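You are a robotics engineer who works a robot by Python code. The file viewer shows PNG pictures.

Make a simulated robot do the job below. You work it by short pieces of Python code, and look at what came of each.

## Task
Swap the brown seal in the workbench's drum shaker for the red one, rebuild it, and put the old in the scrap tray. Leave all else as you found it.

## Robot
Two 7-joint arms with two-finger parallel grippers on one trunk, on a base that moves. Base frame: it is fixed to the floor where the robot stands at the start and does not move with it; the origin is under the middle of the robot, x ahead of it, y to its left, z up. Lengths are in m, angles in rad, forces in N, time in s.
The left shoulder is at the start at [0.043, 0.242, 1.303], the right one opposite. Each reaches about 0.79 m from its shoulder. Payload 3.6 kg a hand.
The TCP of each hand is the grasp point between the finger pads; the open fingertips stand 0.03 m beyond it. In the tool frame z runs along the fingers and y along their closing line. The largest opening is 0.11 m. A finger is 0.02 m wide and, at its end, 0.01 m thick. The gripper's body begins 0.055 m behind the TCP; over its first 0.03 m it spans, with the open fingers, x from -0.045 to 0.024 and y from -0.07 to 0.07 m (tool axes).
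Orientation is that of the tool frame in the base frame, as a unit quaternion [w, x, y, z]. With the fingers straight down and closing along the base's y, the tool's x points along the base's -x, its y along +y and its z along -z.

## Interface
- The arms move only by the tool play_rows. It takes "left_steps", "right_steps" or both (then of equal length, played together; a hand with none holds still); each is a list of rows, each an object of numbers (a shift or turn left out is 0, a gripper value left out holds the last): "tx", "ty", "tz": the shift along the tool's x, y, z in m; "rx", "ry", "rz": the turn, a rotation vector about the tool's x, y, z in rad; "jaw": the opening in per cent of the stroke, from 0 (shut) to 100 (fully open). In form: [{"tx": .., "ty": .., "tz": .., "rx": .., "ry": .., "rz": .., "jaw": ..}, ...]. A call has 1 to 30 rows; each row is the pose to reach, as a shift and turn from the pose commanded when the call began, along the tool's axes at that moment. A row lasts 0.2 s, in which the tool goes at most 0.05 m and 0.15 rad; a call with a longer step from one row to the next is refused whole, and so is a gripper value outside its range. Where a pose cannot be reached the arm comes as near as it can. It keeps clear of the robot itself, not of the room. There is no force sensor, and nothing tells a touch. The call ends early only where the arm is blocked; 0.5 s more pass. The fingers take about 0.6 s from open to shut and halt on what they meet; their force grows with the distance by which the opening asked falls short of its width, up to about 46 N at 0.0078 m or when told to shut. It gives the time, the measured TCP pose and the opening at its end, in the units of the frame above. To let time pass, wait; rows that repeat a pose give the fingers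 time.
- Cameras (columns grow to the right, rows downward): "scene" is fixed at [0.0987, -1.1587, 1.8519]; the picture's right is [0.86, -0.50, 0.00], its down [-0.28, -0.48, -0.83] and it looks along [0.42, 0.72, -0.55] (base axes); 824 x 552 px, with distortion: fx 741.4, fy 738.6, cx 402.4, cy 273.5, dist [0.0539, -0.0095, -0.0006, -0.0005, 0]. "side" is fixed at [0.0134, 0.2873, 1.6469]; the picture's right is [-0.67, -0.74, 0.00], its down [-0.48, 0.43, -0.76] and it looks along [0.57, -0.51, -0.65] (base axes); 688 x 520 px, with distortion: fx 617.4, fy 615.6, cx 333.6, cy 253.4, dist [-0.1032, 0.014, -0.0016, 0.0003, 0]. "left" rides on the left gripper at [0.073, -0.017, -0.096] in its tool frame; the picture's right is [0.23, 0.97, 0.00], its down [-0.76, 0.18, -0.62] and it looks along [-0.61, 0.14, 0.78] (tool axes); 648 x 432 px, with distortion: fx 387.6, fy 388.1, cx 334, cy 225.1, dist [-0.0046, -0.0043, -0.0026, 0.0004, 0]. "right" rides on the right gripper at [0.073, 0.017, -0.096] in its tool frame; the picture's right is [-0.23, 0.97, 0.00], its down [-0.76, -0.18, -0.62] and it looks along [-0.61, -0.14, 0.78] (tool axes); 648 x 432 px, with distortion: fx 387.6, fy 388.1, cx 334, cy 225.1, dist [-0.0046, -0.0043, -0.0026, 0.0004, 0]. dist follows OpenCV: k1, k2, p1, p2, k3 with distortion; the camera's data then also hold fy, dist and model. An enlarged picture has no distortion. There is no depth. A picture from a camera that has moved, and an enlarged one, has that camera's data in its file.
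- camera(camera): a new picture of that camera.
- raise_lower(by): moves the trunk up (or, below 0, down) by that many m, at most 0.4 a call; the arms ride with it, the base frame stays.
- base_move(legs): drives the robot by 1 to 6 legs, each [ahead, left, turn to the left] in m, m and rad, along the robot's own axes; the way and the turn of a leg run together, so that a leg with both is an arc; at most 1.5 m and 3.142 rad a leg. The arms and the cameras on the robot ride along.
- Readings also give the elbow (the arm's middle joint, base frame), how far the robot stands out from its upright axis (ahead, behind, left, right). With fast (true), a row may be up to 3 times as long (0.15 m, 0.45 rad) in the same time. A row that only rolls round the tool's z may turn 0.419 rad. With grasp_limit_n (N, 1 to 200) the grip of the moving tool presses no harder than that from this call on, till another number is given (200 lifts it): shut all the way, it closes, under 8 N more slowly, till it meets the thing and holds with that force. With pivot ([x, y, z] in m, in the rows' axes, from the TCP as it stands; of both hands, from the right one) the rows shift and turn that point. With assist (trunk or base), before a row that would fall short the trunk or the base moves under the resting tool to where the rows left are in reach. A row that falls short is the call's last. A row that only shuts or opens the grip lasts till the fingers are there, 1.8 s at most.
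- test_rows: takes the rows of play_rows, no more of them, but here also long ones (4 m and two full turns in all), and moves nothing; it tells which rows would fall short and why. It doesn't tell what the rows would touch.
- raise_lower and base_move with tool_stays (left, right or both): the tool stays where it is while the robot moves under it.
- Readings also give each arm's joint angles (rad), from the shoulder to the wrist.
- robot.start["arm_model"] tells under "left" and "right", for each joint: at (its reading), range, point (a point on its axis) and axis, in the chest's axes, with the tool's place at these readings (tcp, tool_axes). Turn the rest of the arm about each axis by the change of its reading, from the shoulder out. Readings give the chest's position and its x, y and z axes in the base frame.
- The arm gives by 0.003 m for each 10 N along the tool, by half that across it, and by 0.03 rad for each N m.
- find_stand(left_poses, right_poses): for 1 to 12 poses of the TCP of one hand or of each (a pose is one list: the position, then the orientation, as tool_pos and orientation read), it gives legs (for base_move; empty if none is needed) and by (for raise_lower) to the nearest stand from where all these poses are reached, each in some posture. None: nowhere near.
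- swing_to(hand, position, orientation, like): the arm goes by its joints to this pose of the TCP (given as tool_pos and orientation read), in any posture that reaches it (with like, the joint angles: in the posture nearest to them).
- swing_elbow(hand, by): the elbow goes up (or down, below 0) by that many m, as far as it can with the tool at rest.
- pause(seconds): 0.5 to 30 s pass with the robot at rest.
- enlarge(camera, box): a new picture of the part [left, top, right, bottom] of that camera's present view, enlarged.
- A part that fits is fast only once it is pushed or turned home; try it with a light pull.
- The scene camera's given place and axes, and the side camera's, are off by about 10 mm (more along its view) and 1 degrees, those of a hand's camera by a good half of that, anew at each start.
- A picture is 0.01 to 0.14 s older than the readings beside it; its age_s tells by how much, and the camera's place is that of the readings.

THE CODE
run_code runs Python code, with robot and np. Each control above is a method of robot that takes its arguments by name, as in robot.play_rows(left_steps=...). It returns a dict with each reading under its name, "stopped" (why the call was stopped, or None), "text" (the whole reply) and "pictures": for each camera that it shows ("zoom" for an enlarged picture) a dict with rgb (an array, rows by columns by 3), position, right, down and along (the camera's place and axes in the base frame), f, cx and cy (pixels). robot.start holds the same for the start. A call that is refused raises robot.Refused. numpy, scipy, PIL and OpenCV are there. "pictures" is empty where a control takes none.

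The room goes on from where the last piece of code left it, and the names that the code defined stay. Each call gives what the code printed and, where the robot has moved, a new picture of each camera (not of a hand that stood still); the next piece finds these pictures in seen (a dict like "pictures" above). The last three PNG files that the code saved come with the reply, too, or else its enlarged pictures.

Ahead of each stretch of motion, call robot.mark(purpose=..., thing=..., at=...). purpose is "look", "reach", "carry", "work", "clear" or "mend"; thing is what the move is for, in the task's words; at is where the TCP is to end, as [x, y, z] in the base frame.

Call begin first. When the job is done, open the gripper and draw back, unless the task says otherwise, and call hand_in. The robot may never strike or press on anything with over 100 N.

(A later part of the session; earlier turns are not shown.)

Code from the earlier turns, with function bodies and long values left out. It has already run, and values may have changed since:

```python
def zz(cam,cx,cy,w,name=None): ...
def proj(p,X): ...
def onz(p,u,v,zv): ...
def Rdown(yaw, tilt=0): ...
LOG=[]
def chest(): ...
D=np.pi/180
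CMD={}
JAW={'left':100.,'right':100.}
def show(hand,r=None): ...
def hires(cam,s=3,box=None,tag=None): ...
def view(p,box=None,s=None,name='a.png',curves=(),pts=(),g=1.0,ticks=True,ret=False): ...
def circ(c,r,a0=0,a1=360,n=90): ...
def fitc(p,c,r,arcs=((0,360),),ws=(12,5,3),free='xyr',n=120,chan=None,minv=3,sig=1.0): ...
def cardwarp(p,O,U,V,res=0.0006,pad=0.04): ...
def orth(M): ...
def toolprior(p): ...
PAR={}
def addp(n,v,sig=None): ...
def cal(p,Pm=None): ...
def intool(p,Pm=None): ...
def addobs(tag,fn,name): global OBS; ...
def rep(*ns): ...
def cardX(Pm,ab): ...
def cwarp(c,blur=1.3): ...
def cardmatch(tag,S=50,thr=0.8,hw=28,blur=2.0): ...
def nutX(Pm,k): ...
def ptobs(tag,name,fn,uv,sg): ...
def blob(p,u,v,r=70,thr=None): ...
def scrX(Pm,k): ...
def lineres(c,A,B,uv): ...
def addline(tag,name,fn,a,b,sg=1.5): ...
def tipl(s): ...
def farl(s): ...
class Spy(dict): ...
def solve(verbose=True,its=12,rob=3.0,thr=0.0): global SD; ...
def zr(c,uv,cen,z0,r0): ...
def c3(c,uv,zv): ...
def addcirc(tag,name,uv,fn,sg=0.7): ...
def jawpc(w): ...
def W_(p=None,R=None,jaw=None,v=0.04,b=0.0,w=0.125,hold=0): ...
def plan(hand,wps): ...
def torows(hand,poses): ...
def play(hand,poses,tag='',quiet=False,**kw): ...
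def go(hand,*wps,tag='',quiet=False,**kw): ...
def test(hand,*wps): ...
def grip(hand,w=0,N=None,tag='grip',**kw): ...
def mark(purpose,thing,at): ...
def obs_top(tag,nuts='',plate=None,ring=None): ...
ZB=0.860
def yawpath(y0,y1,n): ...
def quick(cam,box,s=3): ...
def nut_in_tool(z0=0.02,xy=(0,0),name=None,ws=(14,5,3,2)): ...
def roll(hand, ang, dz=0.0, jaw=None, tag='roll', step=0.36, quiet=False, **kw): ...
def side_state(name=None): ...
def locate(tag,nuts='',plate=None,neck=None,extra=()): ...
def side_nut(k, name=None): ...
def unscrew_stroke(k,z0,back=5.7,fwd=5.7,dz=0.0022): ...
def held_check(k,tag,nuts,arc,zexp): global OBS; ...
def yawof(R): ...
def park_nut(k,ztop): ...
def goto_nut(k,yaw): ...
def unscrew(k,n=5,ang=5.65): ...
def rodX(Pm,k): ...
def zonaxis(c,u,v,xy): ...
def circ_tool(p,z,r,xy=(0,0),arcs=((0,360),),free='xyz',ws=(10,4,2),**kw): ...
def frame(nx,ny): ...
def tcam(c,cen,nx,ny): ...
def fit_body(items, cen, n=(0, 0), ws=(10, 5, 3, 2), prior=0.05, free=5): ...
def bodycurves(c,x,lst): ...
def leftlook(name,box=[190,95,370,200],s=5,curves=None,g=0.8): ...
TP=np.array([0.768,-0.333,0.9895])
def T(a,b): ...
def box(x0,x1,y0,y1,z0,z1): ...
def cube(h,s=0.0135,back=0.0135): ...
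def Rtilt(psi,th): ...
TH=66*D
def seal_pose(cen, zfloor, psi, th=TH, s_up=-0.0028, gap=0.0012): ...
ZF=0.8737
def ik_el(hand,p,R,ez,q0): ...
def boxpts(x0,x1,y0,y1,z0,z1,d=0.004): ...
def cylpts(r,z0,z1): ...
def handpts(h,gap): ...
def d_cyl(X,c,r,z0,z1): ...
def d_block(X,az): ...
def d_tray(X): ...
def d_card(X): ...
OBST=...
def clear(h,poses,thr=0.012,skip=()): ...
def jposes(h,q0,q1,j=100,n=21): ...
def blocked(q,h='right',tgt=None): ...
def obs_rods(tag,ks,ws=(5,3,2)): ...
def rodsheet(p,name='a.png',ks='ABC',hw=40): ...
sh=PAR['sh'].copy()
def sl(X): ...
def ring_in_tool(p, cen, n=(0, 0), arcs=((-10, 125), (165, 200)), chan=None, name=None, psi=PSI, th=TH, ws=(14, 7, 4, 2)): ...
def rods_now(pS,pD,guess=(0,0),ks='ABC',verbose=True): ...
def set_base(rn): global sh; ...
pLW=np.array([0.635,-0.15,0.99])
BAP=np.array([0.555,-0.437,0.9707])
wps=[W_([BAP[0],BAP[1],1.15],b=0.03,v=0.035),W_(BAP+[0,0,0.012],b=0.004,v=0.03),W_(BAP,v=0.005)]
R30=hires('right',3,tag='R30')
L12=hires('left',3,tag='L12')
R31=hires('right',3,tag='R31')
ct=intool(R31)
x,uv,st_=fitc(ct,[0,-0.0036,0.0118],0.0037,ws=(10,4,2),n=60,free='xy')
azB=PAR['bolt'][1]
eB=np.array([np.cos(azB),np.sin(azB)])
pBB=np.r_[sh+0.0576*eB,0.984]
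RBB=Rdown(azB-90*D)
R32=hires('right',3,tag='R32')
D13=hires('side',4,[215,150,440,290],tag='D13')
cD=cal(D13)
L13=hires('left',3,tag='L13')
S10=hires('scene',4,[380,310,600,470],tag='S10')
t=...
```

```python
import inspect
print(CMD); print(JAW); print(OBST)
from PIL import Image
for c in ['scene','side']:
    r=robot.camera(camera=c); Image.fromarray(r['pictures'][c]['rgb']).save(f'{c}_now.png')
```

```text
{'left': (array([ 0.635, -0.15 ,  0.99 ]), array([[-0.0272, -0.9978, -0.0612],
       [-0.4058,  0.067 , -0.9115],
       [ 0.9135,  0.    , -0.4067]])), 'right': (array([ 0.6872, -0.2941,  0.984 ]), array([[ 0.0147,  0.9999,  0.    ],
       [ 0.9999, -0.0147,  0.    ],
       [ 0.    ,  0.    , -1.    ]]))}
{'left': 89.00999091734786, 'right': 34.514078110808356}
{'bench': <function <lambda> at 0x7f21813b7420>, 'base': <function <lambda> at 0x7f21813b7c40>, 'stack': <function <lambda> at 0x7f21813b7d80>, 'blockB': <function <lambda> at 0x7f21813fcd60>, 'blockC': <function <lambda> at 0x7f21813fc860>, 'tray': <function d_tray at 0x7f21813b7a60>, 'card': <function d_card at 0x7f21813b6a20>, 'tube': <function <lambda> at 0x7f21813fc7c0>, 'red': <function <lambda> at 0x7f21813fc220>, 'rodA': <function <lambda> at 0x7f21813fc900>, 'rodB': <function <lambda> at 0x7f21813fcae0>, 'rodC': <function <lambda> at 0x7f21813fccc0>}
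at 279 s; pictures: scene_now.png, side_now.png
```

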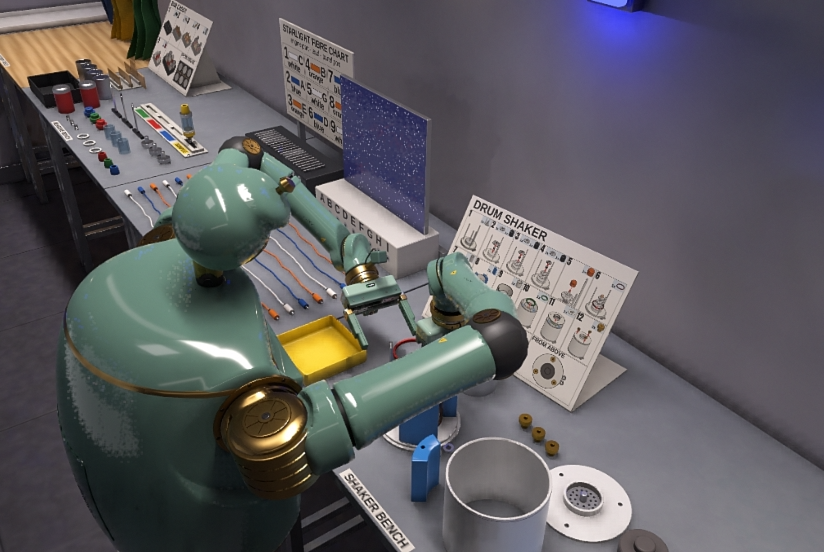

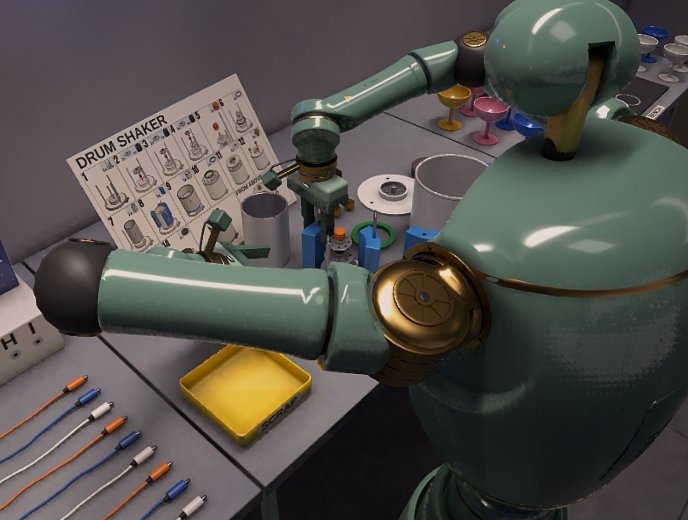

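```python
for c in ['left','right']:
    r=robot.camera(camera=c); Image.fromarray(r['pictures'][c]['rgb']).save(f'{c}_now.png')
show('left');show('right')
```

```text
left t 279.0 pos [ 0.6352 -0.1487  0.9885] err mm [ 0.2  1.3 -1.5] rot err mrad [-0.  2. -3.] gap 0.0976 q [ 2.05  0.89 -2.52  1.88  0.    0.81 -2.39] elbow [0.48 0.17 1.25] chest z 1.2058
right t 279.0 pos [ 0.6878 -0.2946  0.984 ] err mm [ 0.6 -0.5  0. ] rot err mrad [-1.  4.  3.] gap 0.0383 q [ 1.88  0.13 -1.9   1.49 -1.8   1.53 -0.71] elbow [ 0.59 -0.55  1.25] chest z 1.2058
at 279 s; pictures: left_now.png, right_now.png
```

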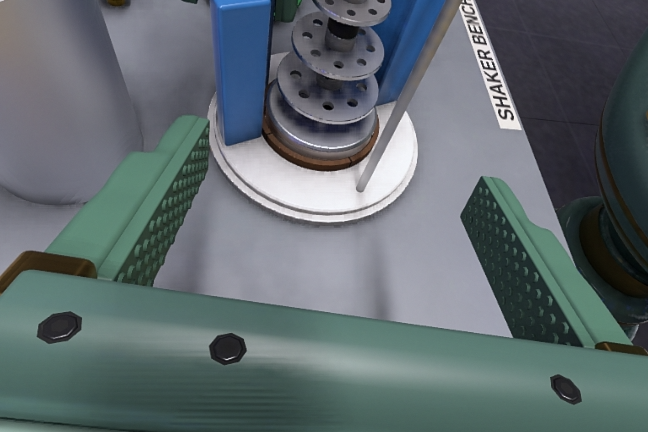

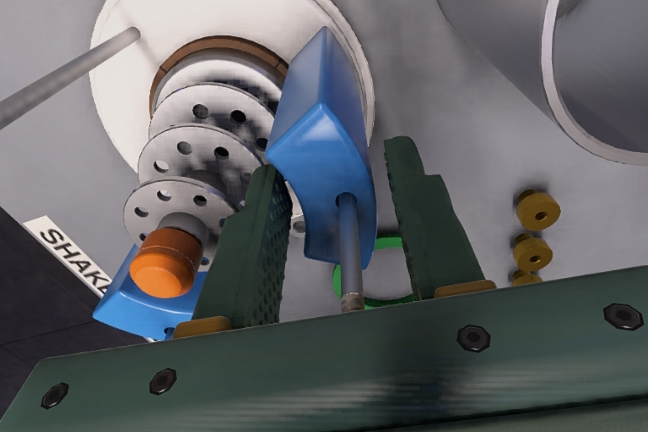

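```python
mark('work','blue block',np.r_[pBB[:2],1.03])
grip('right',0,N=30)
go('right',W_(np.r_[pBB[:2],0.992],v=0.004),W_(np.r_[pBB[:2],1.03],v=0.012),tag='liftB')
```

```text
grip right t 280.4 pos [ 0.6876 -0.2936  0.9836] err mm [ 0.4  0.5 -0.4] rot err mrad [0. 3. 3.] gap 0.0273 q [ 1.88  0.13 -1.9   1.49 -1.81  1.53 -0.71] elbow [ 0.59 -0.55  1.25] chest z 1.2058
liftB right t 282.2 pos [ 0.6877 -0.2933  1.0301] err mm [0.5 0.8 0.1] rot err mrad [-1.  4.  3.] gap 0.0273 q [ 1.97  0.13 -1.87  1.49 -1.76  1.61 -0.76] elbow [ 0.58 -0.56  1.28] chest z 1.2058
at 282 s; pictures: scene, right, side
```

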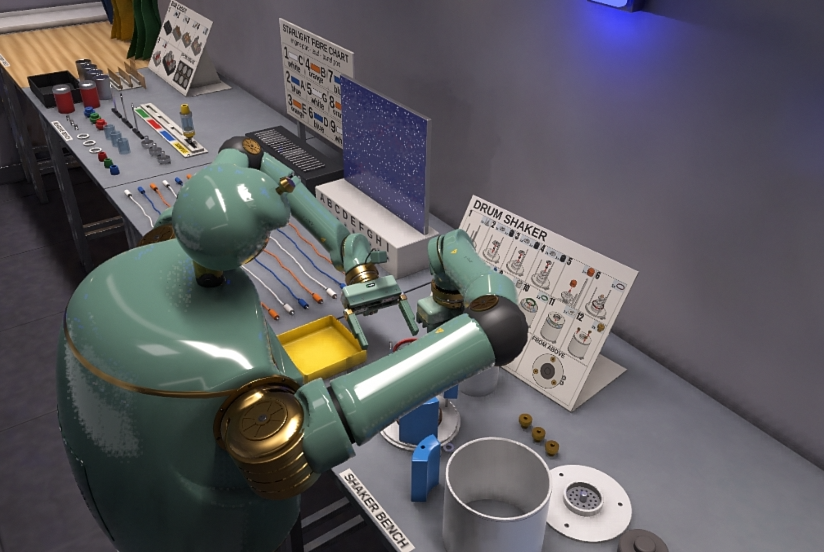

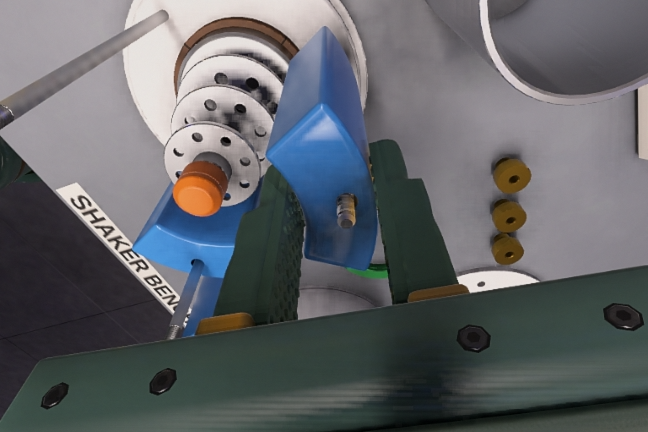

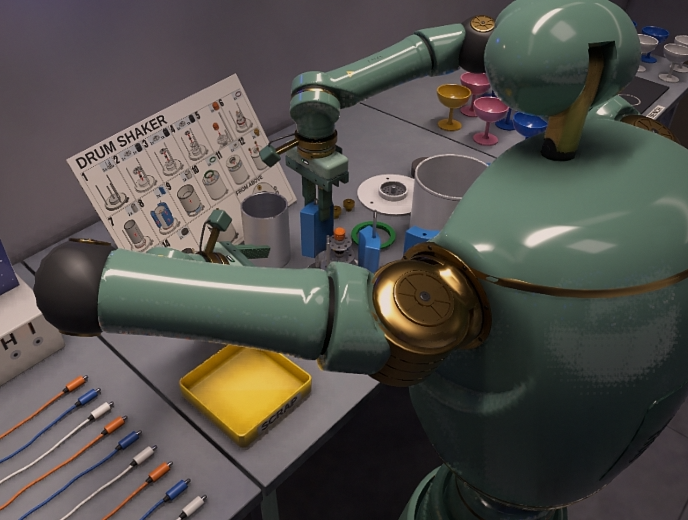

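```python
p=hires('right',3,tag='RB1030'); pl=hires('left',3,tag='LB1030')
mark('carry','blue block',np.r_[pBB[:2],1.158])
go('right',W_(np.r_[pBB[:2],1.158],v=0.016),tag='liftB2')
p=hires('right',3,tag='RB1158'); pl2=hires('left',3,tag='LB1158')
view(p,name='a.png'); view(pl2,name='b.png')
```

```text
liftB2 right t 284.6 pos [ 0.6871 -0.2947  1.1585] err mm [-0.1 -0.6  0.5] rot err mrad [0. 3. 3.] gap 0.0273 q [ 2.2   0.12 -1.8   1.38 -1.64  1.85 -0.96] elbow [ 0.55 -0.55  1.34] chest z 1.2058
at 285 s; pictures: scene, right, side, a.png, b.png
```

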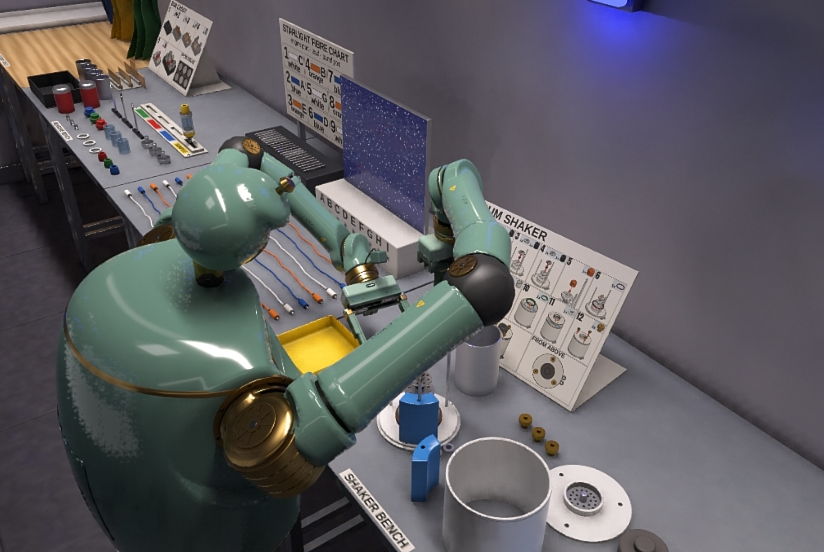

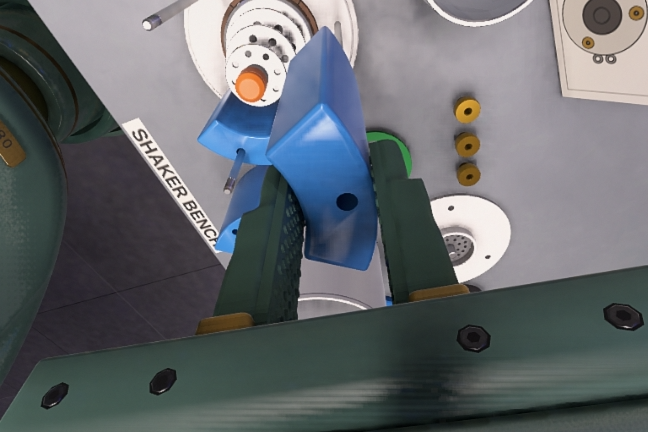

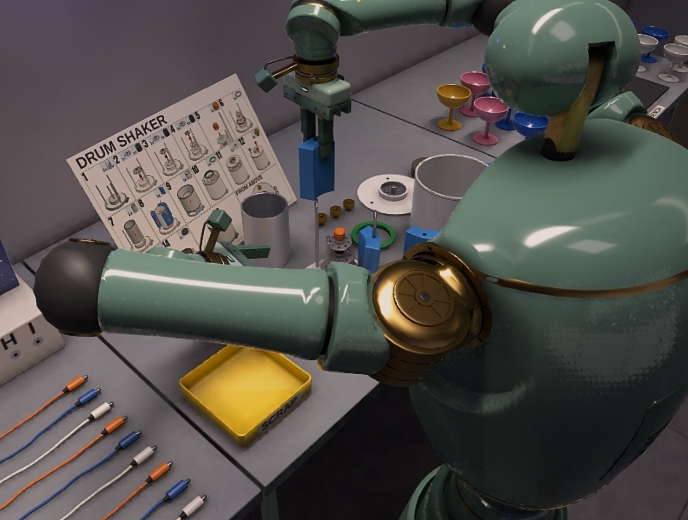

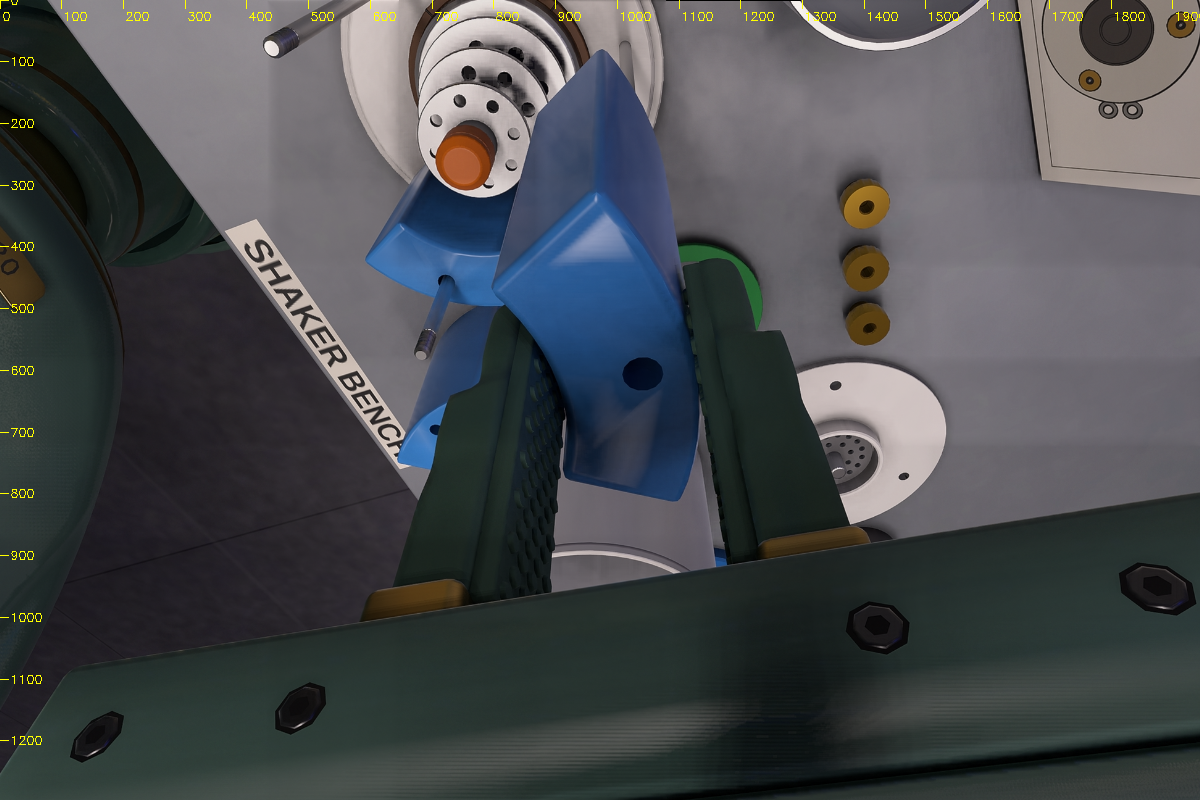

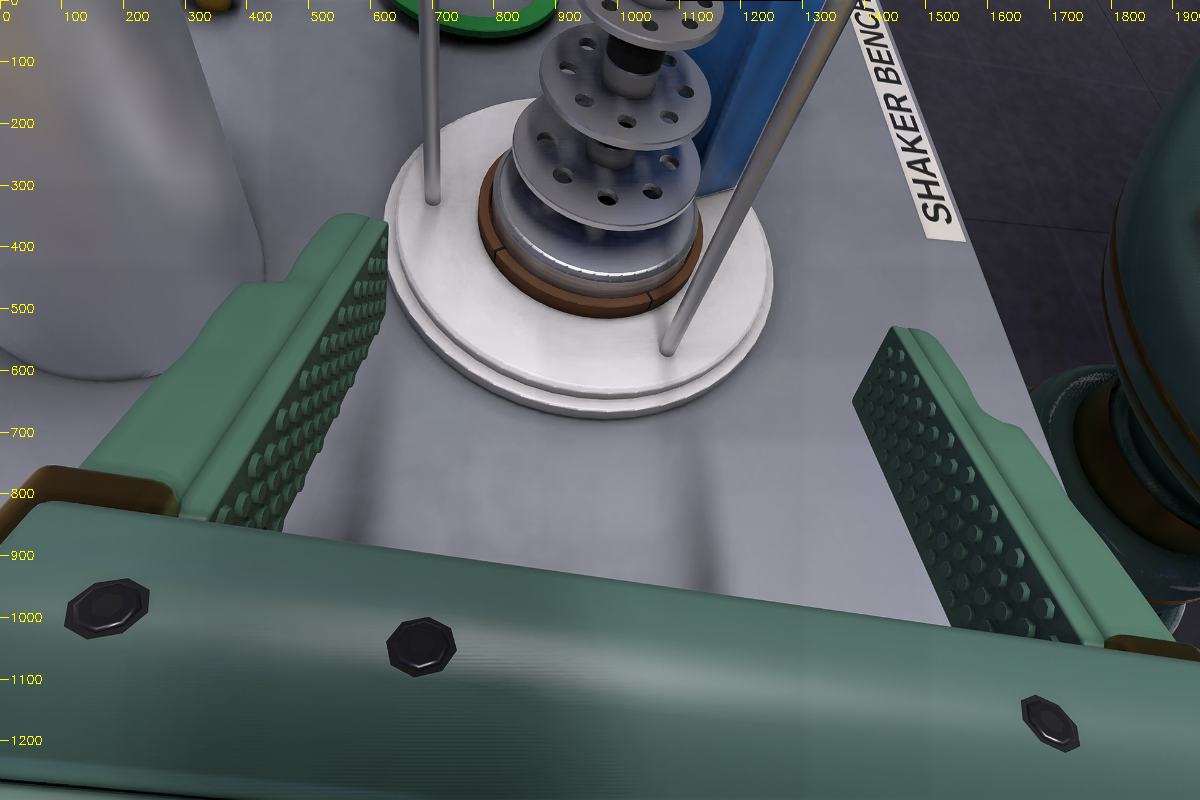

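```python
zz('scene',440,440,140,'a.png'); zz('scene',548,372,140,'b.png'); zz('side',350,235,120,'c.png')
```

```text
at 285 s; pictures: a.png, b.png, c.png
```

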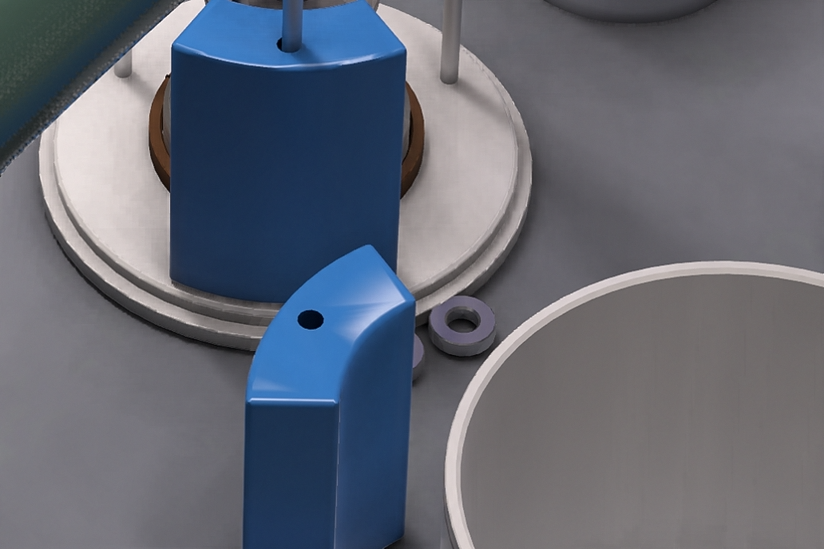

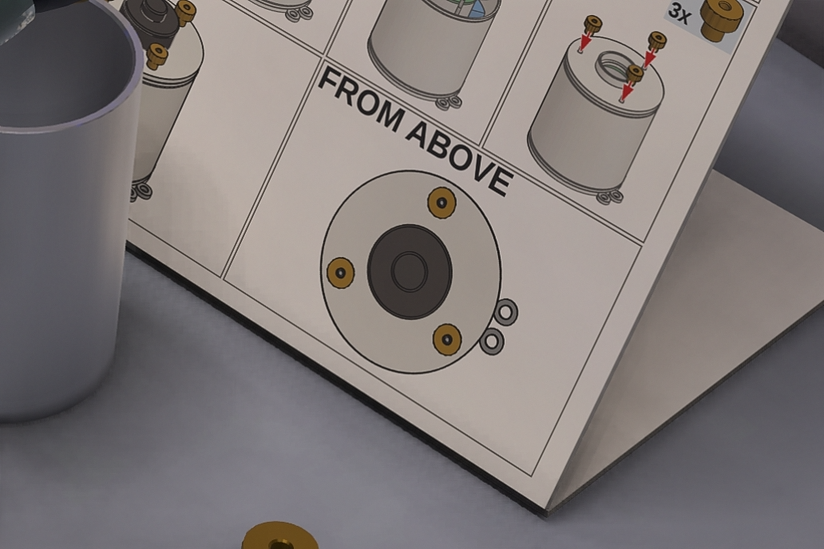

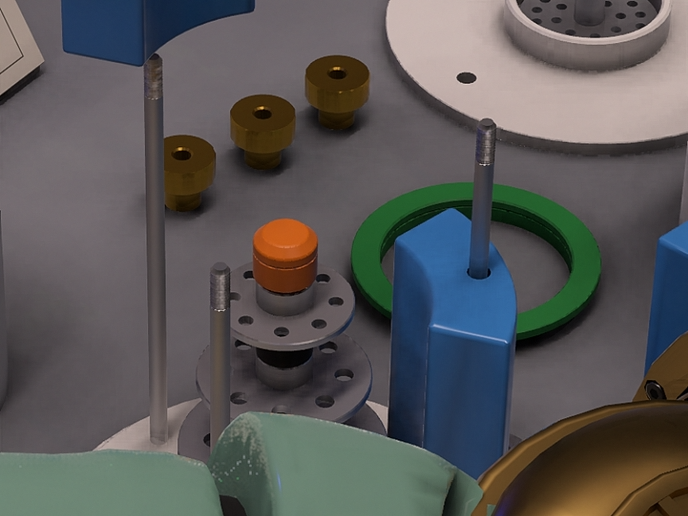

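```python
pRW=np.array([0.62,-0.65,1.16])
test('right',W_(pRW))
mark('carry','blue block',pRW)
go('right',W_(pRW,v=0.04),tag='Bwait')
pS=hires('scene',6,[340,330,477,465],tag='S40'); pD=hires('side',6,[275,140,389,325],tag='D40')
view(pS,name='a.png')
```

```text
every row is in reach
Bwait right t 287.2 pos [ 0.6193 -0.6517  1.161 ] err mm [-0.7 -1.7  1. ] rot err mrad [3. 3. 1.] gap 0.0273 q [ 2.54  1.15 -2.1   1.93 -1.9   2.09 -1.56] elbow [ 0.38 -0.81  1.3 ] chest z 1.2058
at 287 s; pictures: scene, right, side, a.png
```

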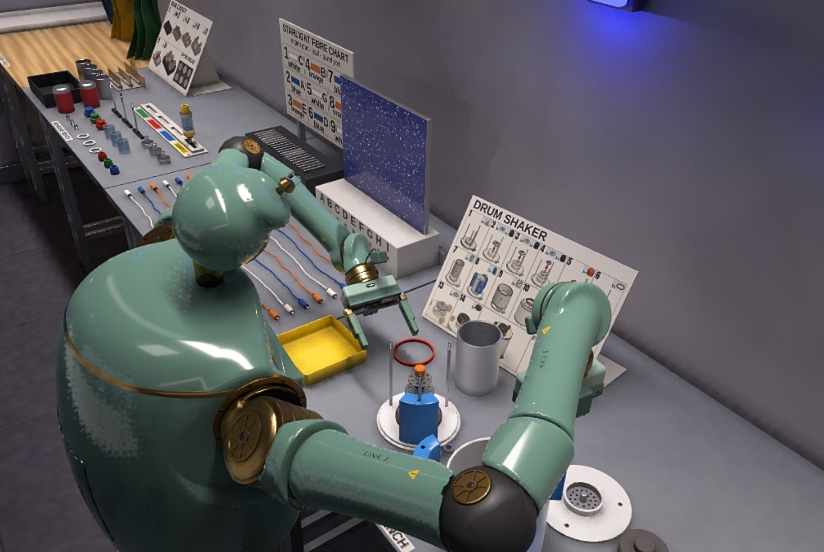

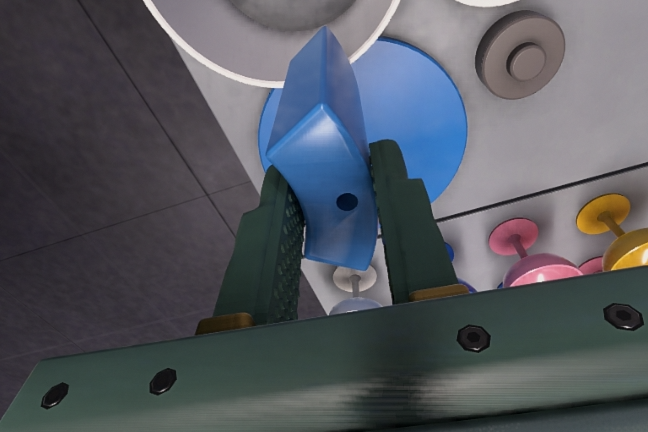

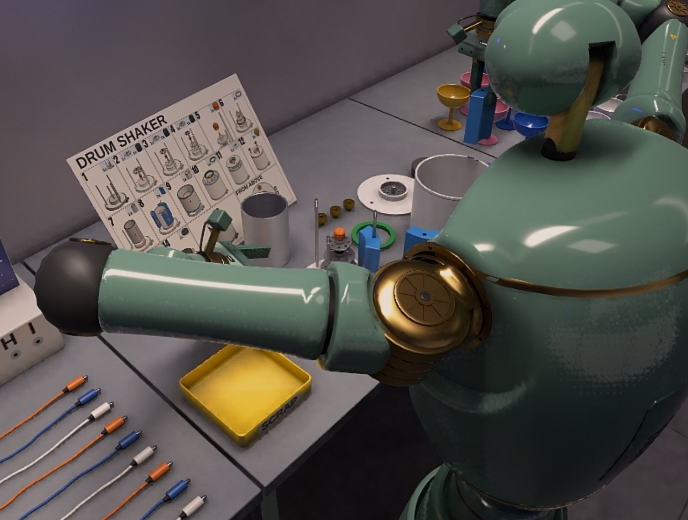

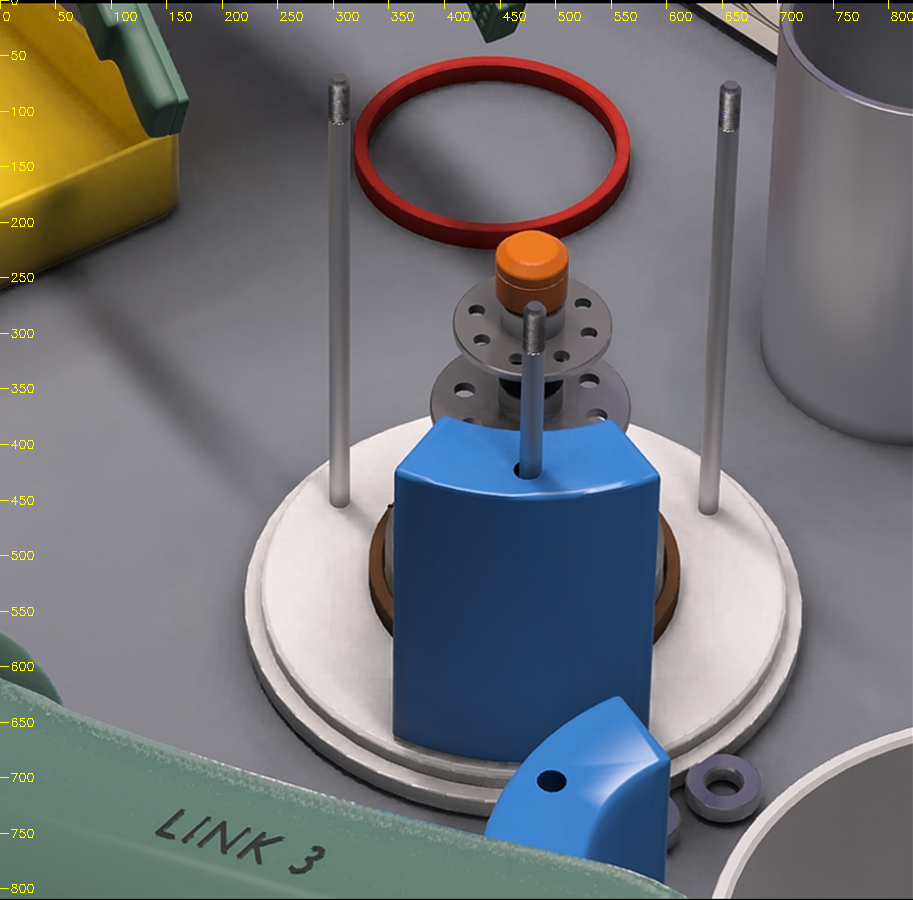

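```python
rn=rods_now(pS,pD); set_base(rn)
pT=hires('scene',6,[430,300,540,410],tag='S41'); pTd=hires('side',6,[220,175,320,280],tag='D41')
for p in (pT,pTd):
    x,uv,st_=fitc(cal(p),[0.786,-0.251,0.986],0.044,ws=(14,8,4,2),free='xy'); print(x,st_)
view(pT,name='a.png',curves=[proj(cal(pT),circ(x[:3],0.044)),proj(cal(pT),circ(np.r_[x[:2],ZB],0.044))])
view(pTd,name='b.png',curves=[proj(cal(pTd),circ(x[:3],0.044))])
```

```text
A [array([0. , 0.1]), array([-0.2,  0. ])]
B [array([0.1, 0.3]), array([-0.2,  0.5])]
C [array([0.4, 0.2]), array([ 0.2, -0. ])]
base [ 0.6296 -0.2931] angle -0.63
[ 0.7893 -0.2482  0.986   0.044 ] (47, 60, 0.63)
[ 0.7888 -0.251   0.986   0.044 ] (92, 95, 0.3)
at 287 s; pictures: a.png, b.png
```

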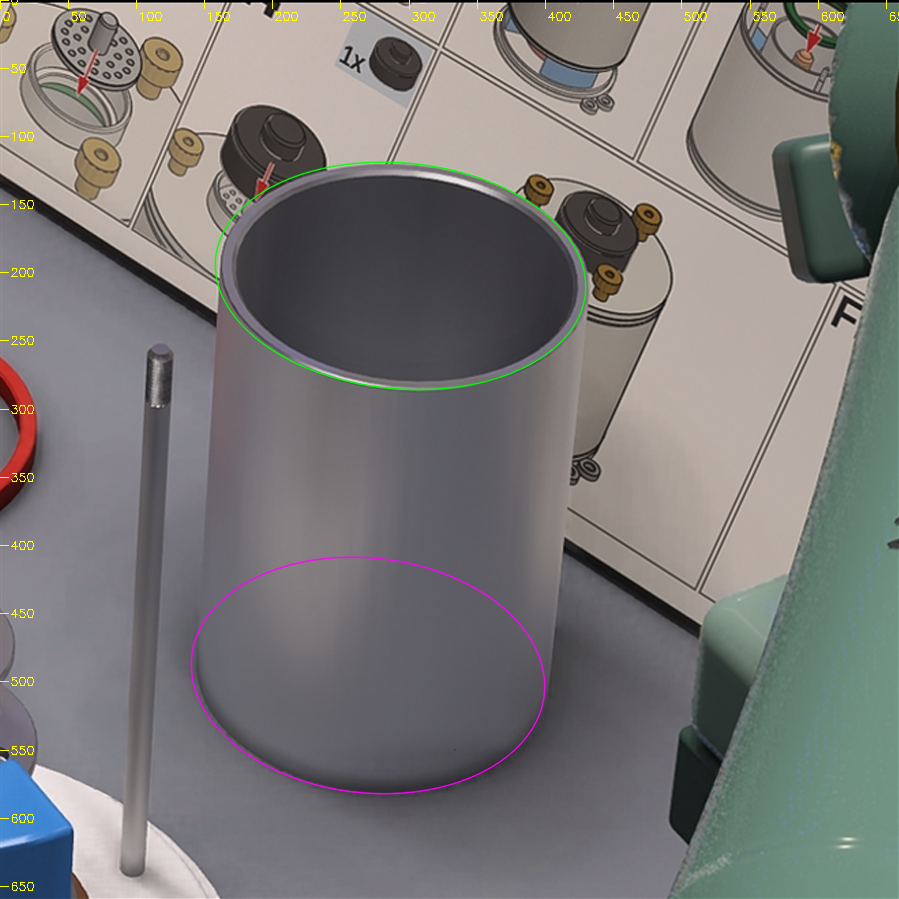

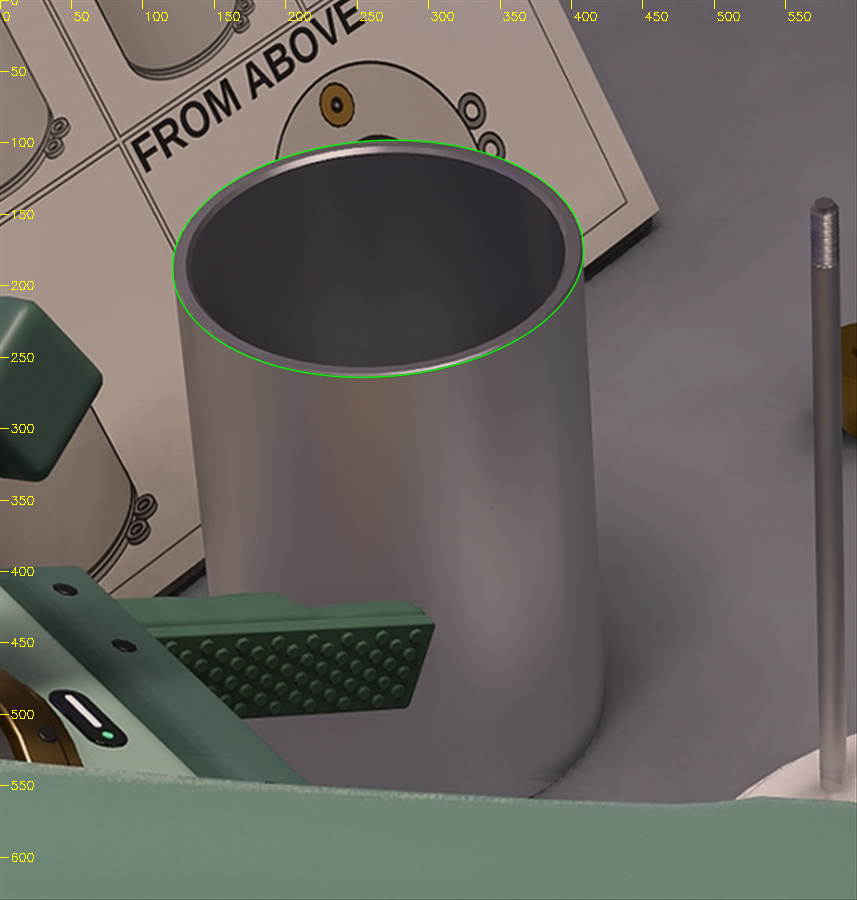

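```python
TP0=TP.copy(); TP=np.array([0.7888,-0.251,TP0[2]])
OBST.pop('blockB',None)
PSI2=PAR['bolt'][1]-93*D
p2,R2_=seal_pose(sh,ZF,PSI2,s_up=0.0116,gap=0.0008)
h2=np.array([np.cos(PSI2),np.sin(PSI2),0]); lat2=R2_[:,1]
print(p2,PSI2/D,TH/D,lat2)
pre=p2-h2*0.022+[0,0,0.012]
wps=[W_(pre-h2*0.03+[0,0,0.025],R2_,jawpc(0.093),b=0.02),W_(pre,v=0.02),W_(p2,v=0.006),W_(p2+[0,0,0.17],v=0.02)]
ps=plan('left',wps); clear('left',ps,0.012)
clear('left',[(p2,R2_,jawpc(0.093))],0.012)
test('left',*wps)
# where do finger corners lie relative to the ring
for nm,X in dict(up=[0.01,0,0.03],lo=[-0.01,0,0.03]).items():
    w=p2+R2_@X; print(nm,'s',(w[:2]-sh)@h2[:2],'z',w[2]-ZF)
```

```text
[ 0.6309 -0.2732  0.8958] -93.63192942575436 66.0 [-0.998   0.0633  0.    ]
{('tip', 'rodA'): (np.float64(9.8), 3), ('finger', 'rodA'): (np.float64(9.8), 4), ('tip', 'rodB'): (np.float64(2.2), 8), ('tip', 'stack'): (np.float64(6.5), 9), ('tip', 'base'): (np.float64(0.8), 11), ('finger', 'stack'): (np.float64(9.0), 11), ('finger', 'rodB'): (np.float64(3.3), 18), ('finger', 'base'): (np.float64(8.7), 11), ('body', 'rodA'): (np.float64(5.7), 16)}
{('tip', 'base'): (np.float64(0.8), 0), ('tip', 'stack'): (np.float64(6.5), 0), ('tip', 'rodB'): (np.float64(2.2), 0), ('finger', 'base'): (np.float64(8.7), 0), ('finger', 'stack'): (np.float64(9.0), 0), ('finger', 'rodA'): (np.float64(9.8), 0), ('finger', 'rodB'): (np.float64(3.3), 0), ('body', 'rodA'): (np.float64(5.7), 0)}
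every row is in reach
up s 0.011599999999999977 z 0.019070909152852145
lo s 0.003465267138484009 z 0.0008000000000000229
at 287 s; pictures: scene, side
```

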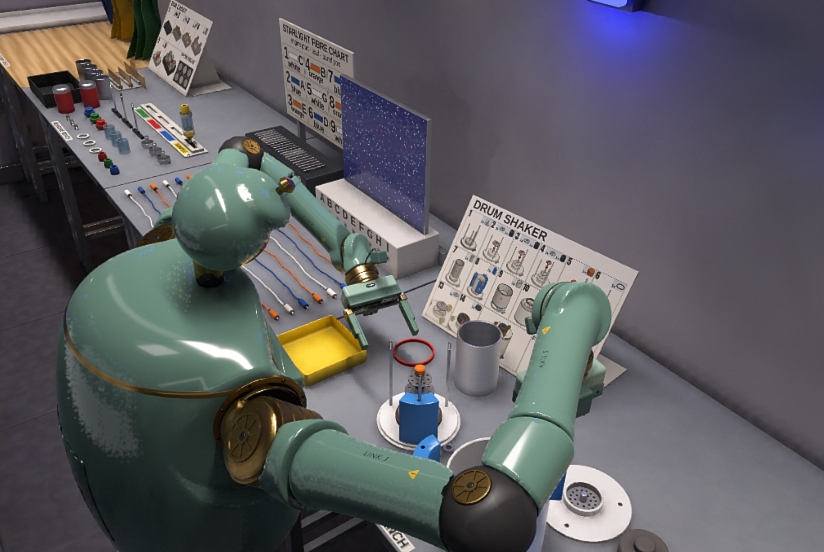

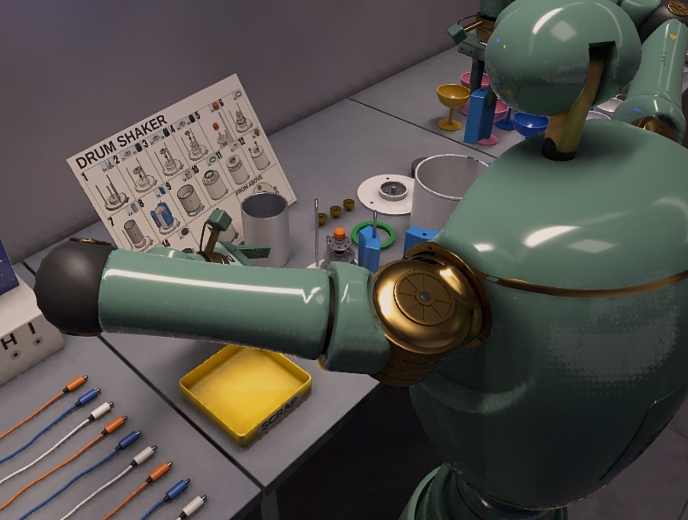

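```python
mark('reach','brown seal',p2)
go('left',W_(pre-h2*0.03+[0,0,0.025],R2_,jawpc(0.093),b=0.02,v=0.035),W_(pre,v=0.015),tag='preSeal2')
pl=hires('left',3,tag='L50')
def lev(p,R):
    ct=intool(p); c=dict(ct); c['position']=R@ct['position']
    for k in('right','down','along'): c[k]=R@ct[k]
    return c
c=lev(pl,R2_); exp=np.r_[sh,ZF]-CMD['left'][0]
view(pl,[400,100,1650,1000],name='a.png',curves=[proj(c,circ(exp+[0,0,0.007],0.0443)),proj(c,circ(exp,0.0443)),proj(c,circ(exp,0.075)),proj(c,circ(exp+[0,0,0.912-ZF],0.034))])
```

```text
preSeal2 left t 289.6 pos [ 0.6319 -0.2512  0.9084] err mm [-0.4  0.1  0.6] rot err mrad [-2. -1.  2.] gap 0.0927 q [ 1.6   0.7  -2.16  1.78 -0.02  0.5  -2.28] elbow [0.53 0.13 1.16] chest z 1.2031
at 290 s; pictures: scene, left, side, a.png
```

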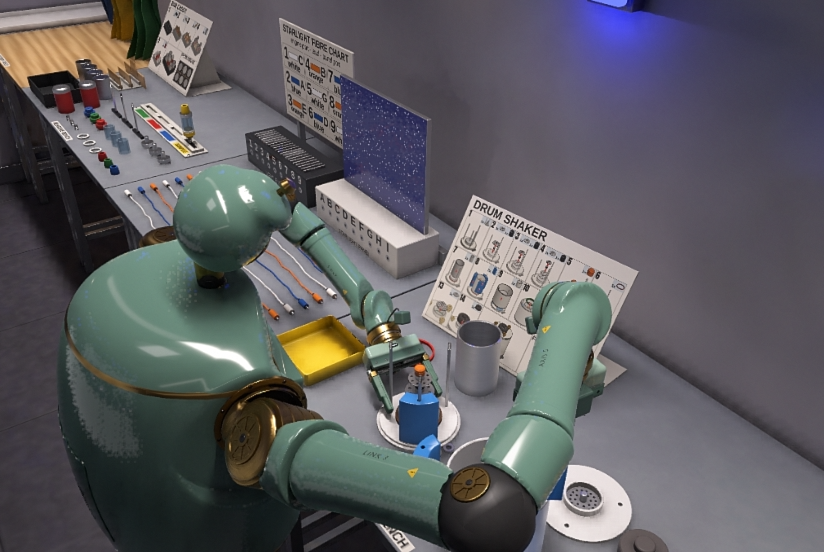

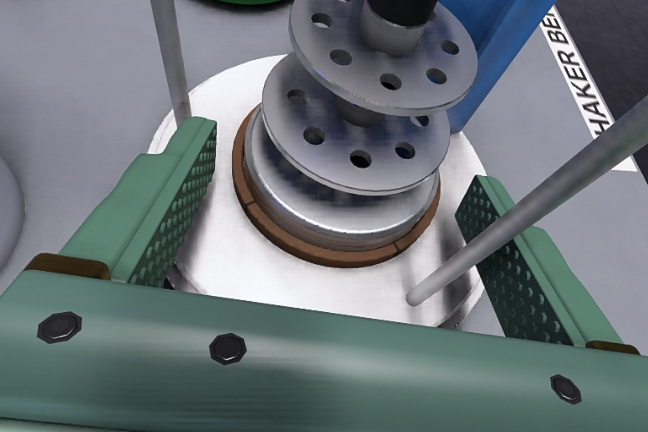

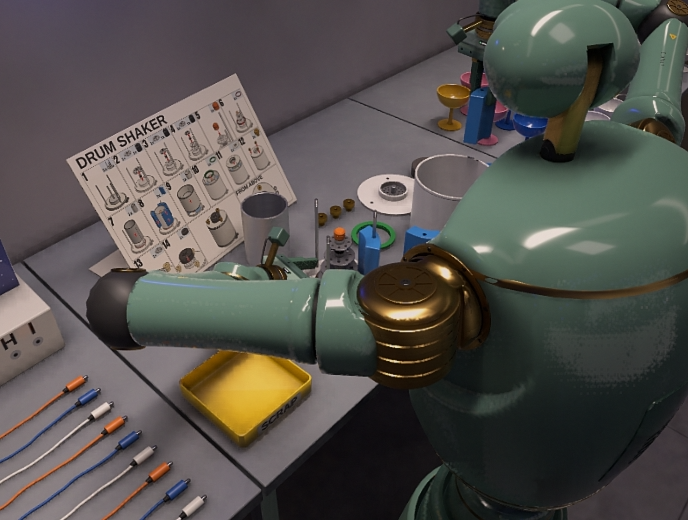

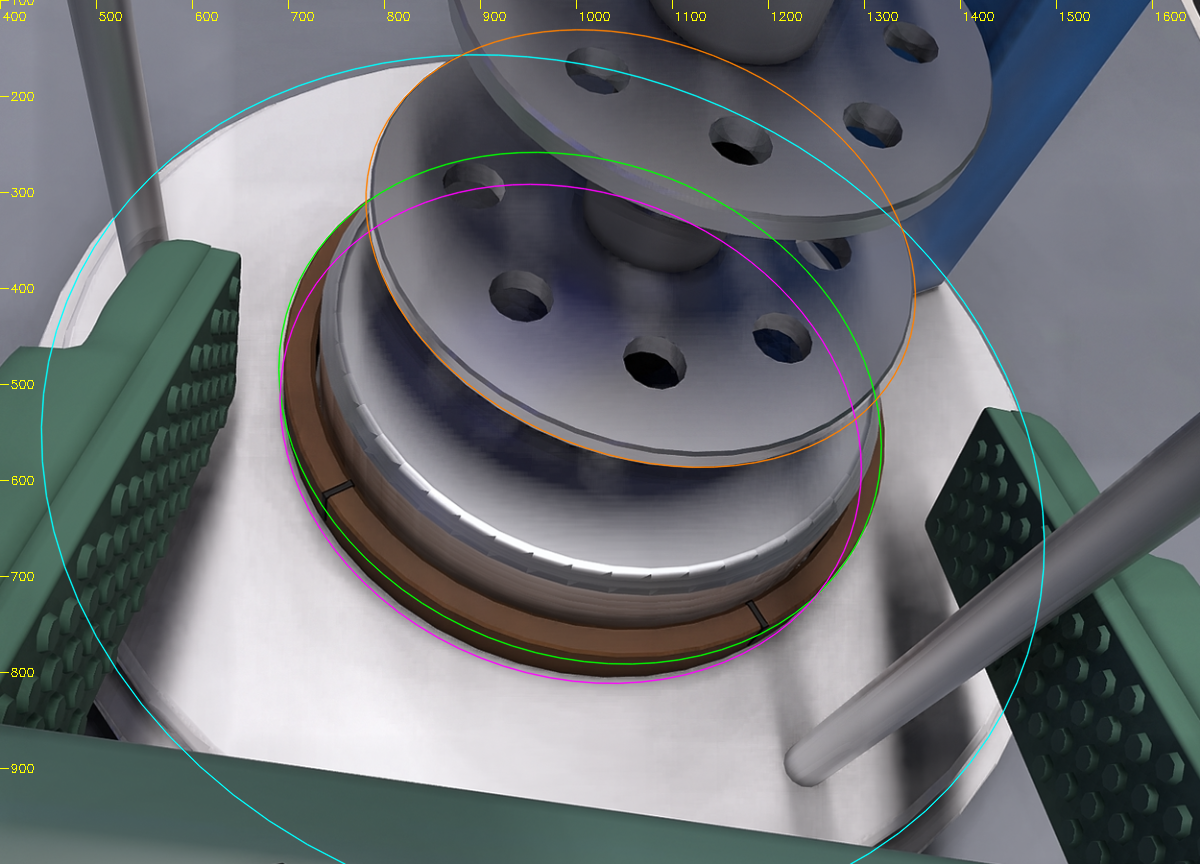

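```python
def meas_base(p,R,exp,name=None):
    c=lev(p,R)
    items=[(c,0,0.0443,((40,130),)),(c,0.007,0.0443,((-35,15),(165,180))),(c,0,0.075,((-55,-10),(175,200)))]
    x,E,st_=fit_body(items,exp,ws=(8,5,3,2),prior=0.003)
    if name: view(p,[400,100,1650,1000],name=name,curves=bodycurves(c,x,[(0,0.0443),(0.007,0.0443),(0,0.075),(0.0168,0.0377)]),pts=E)
    d=x[:3]-exp; print('offset fwd/lat/z mm',round(d@h2*1e3,2),round(d@lat2*1e3,2),round(d[2]*1e3,2),'tilt',x[3:],st_); return x
x=meas_base(pl,R2_,exp,'a.png')
# scene-camera check of the fingertips
pS=hires('scene',6,[350,340,470,450],tag='S42'); cS=cal(pS)
def tipcurves(c,p,R,gap):
    out=[]
    for s in(1,-1):
        for y in(gap/2,gap/2+0.01):
            out.append(proj(c,np.array([[-.01,s*y,0],[-.01,s*y,.03],[.01,s*y,.03],[.01,s*y,0]])@R.T+p))
    return out
view(pS,name='b.png',curves=tipcurves(cS,*CMD['left'],0.093))
```

```text
offset fwd/lat/z mm 0.84 0.42 0.29 tilt [ 0.001  -0.0002] (55, 55, 0.23)
at 290 s; pictures: a.png, b.png
```

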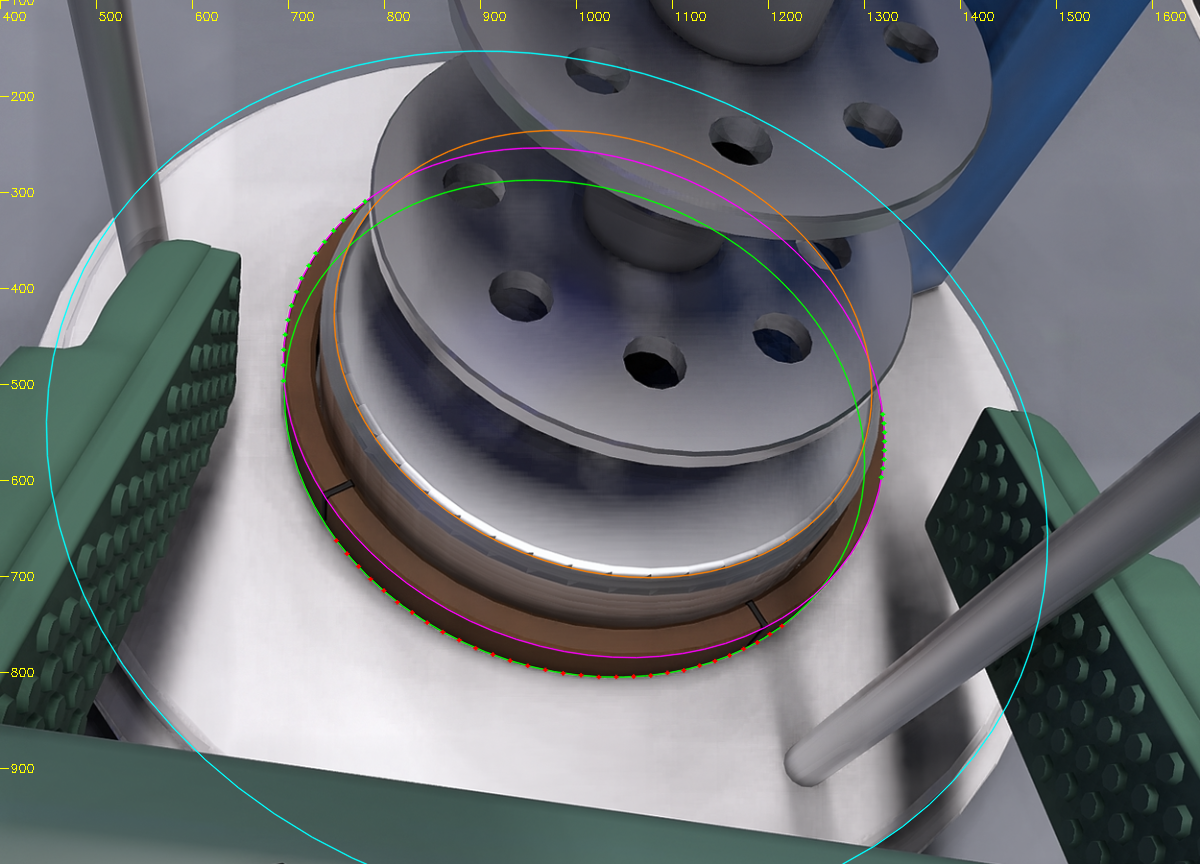

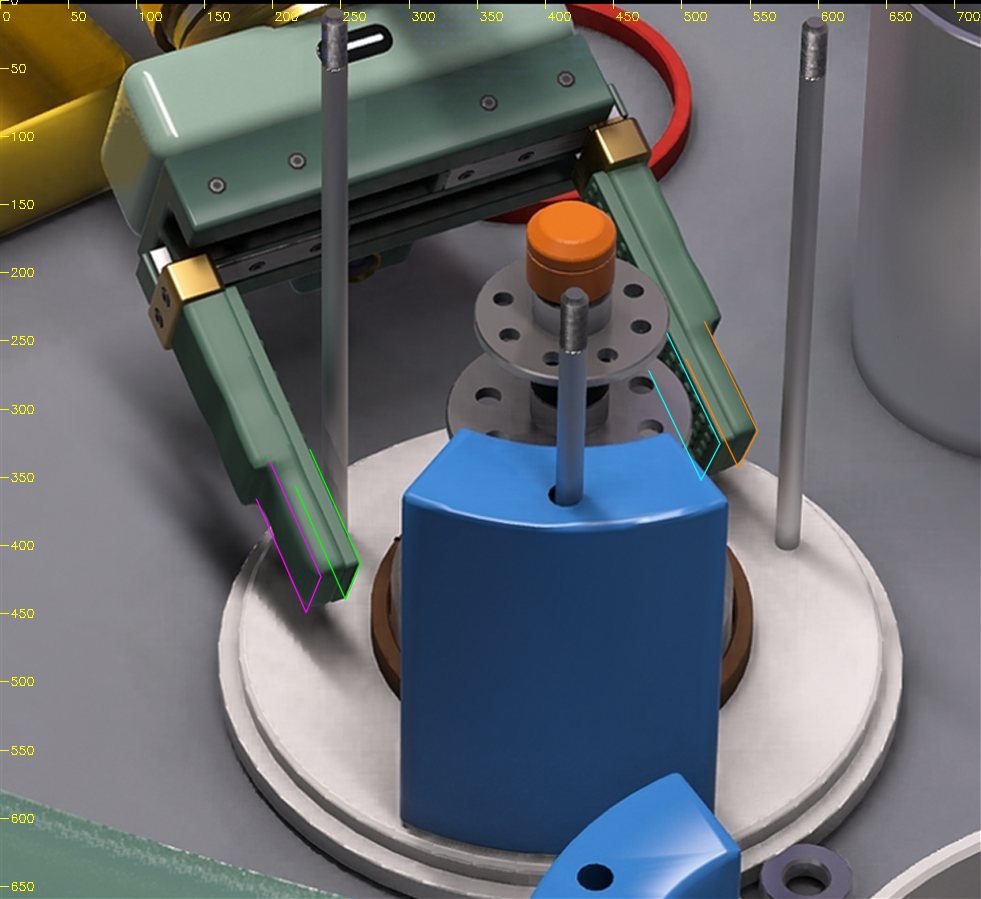

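```python
p2c=p2+h2*0.0005+lat2*0.0004+[0,0,0.0002]
go('left',W_(p2c+[0,0,0.002]-h2*0.004,v=0.008,b=0.003),W_(p2c,v=0.003),tag='atSeal2')
pl=hires('left',3,tag='L51'); exp=np.r_[sh,ZF]-p2
c=lev(pl,R2_)
x,E,st_=fit_body([(c,0,0.0443,((35,125),)),(c,0.007,0.0443,((-25,-8),(172,182)))],exp,ws=(8,5,3,2),prior=0.003)
d=x[:3]-exp; print('offset fwd/lat/z mm',round(d@h2*1e3,2),round(d@lat2*1e3,2),round(d[2]*1e3,2),st_)
view(pl,[400,100,1650,1000],name='a.png',curves=bodycurves(c,x,[(0,0.0443),(0.007,0.0443)]),pts=E)
pS=hires('scene',6,[350,340,470,450],tag='S43'); cS=cal(pS); view(pS,name='b.png')
```

```text
atSeal2 left t 291.1 pos [ 0.6311 -0.2737  0.8968] err mm [0.7 0.  0.8] rot err mrad [-5. -2.  1.] gap 0.0927 q [ 1.55  0.65 -2.12  1.75 -0.01  0.46 -2.27] elbow [0.54 0.11 1.14] chest z 1.2031
offset fwd/lat/z mm 1.02 0.13 -0.74 (35, 37, 0.31)
at 291 s; pictures: scene, left, side, a.png, b.png
```

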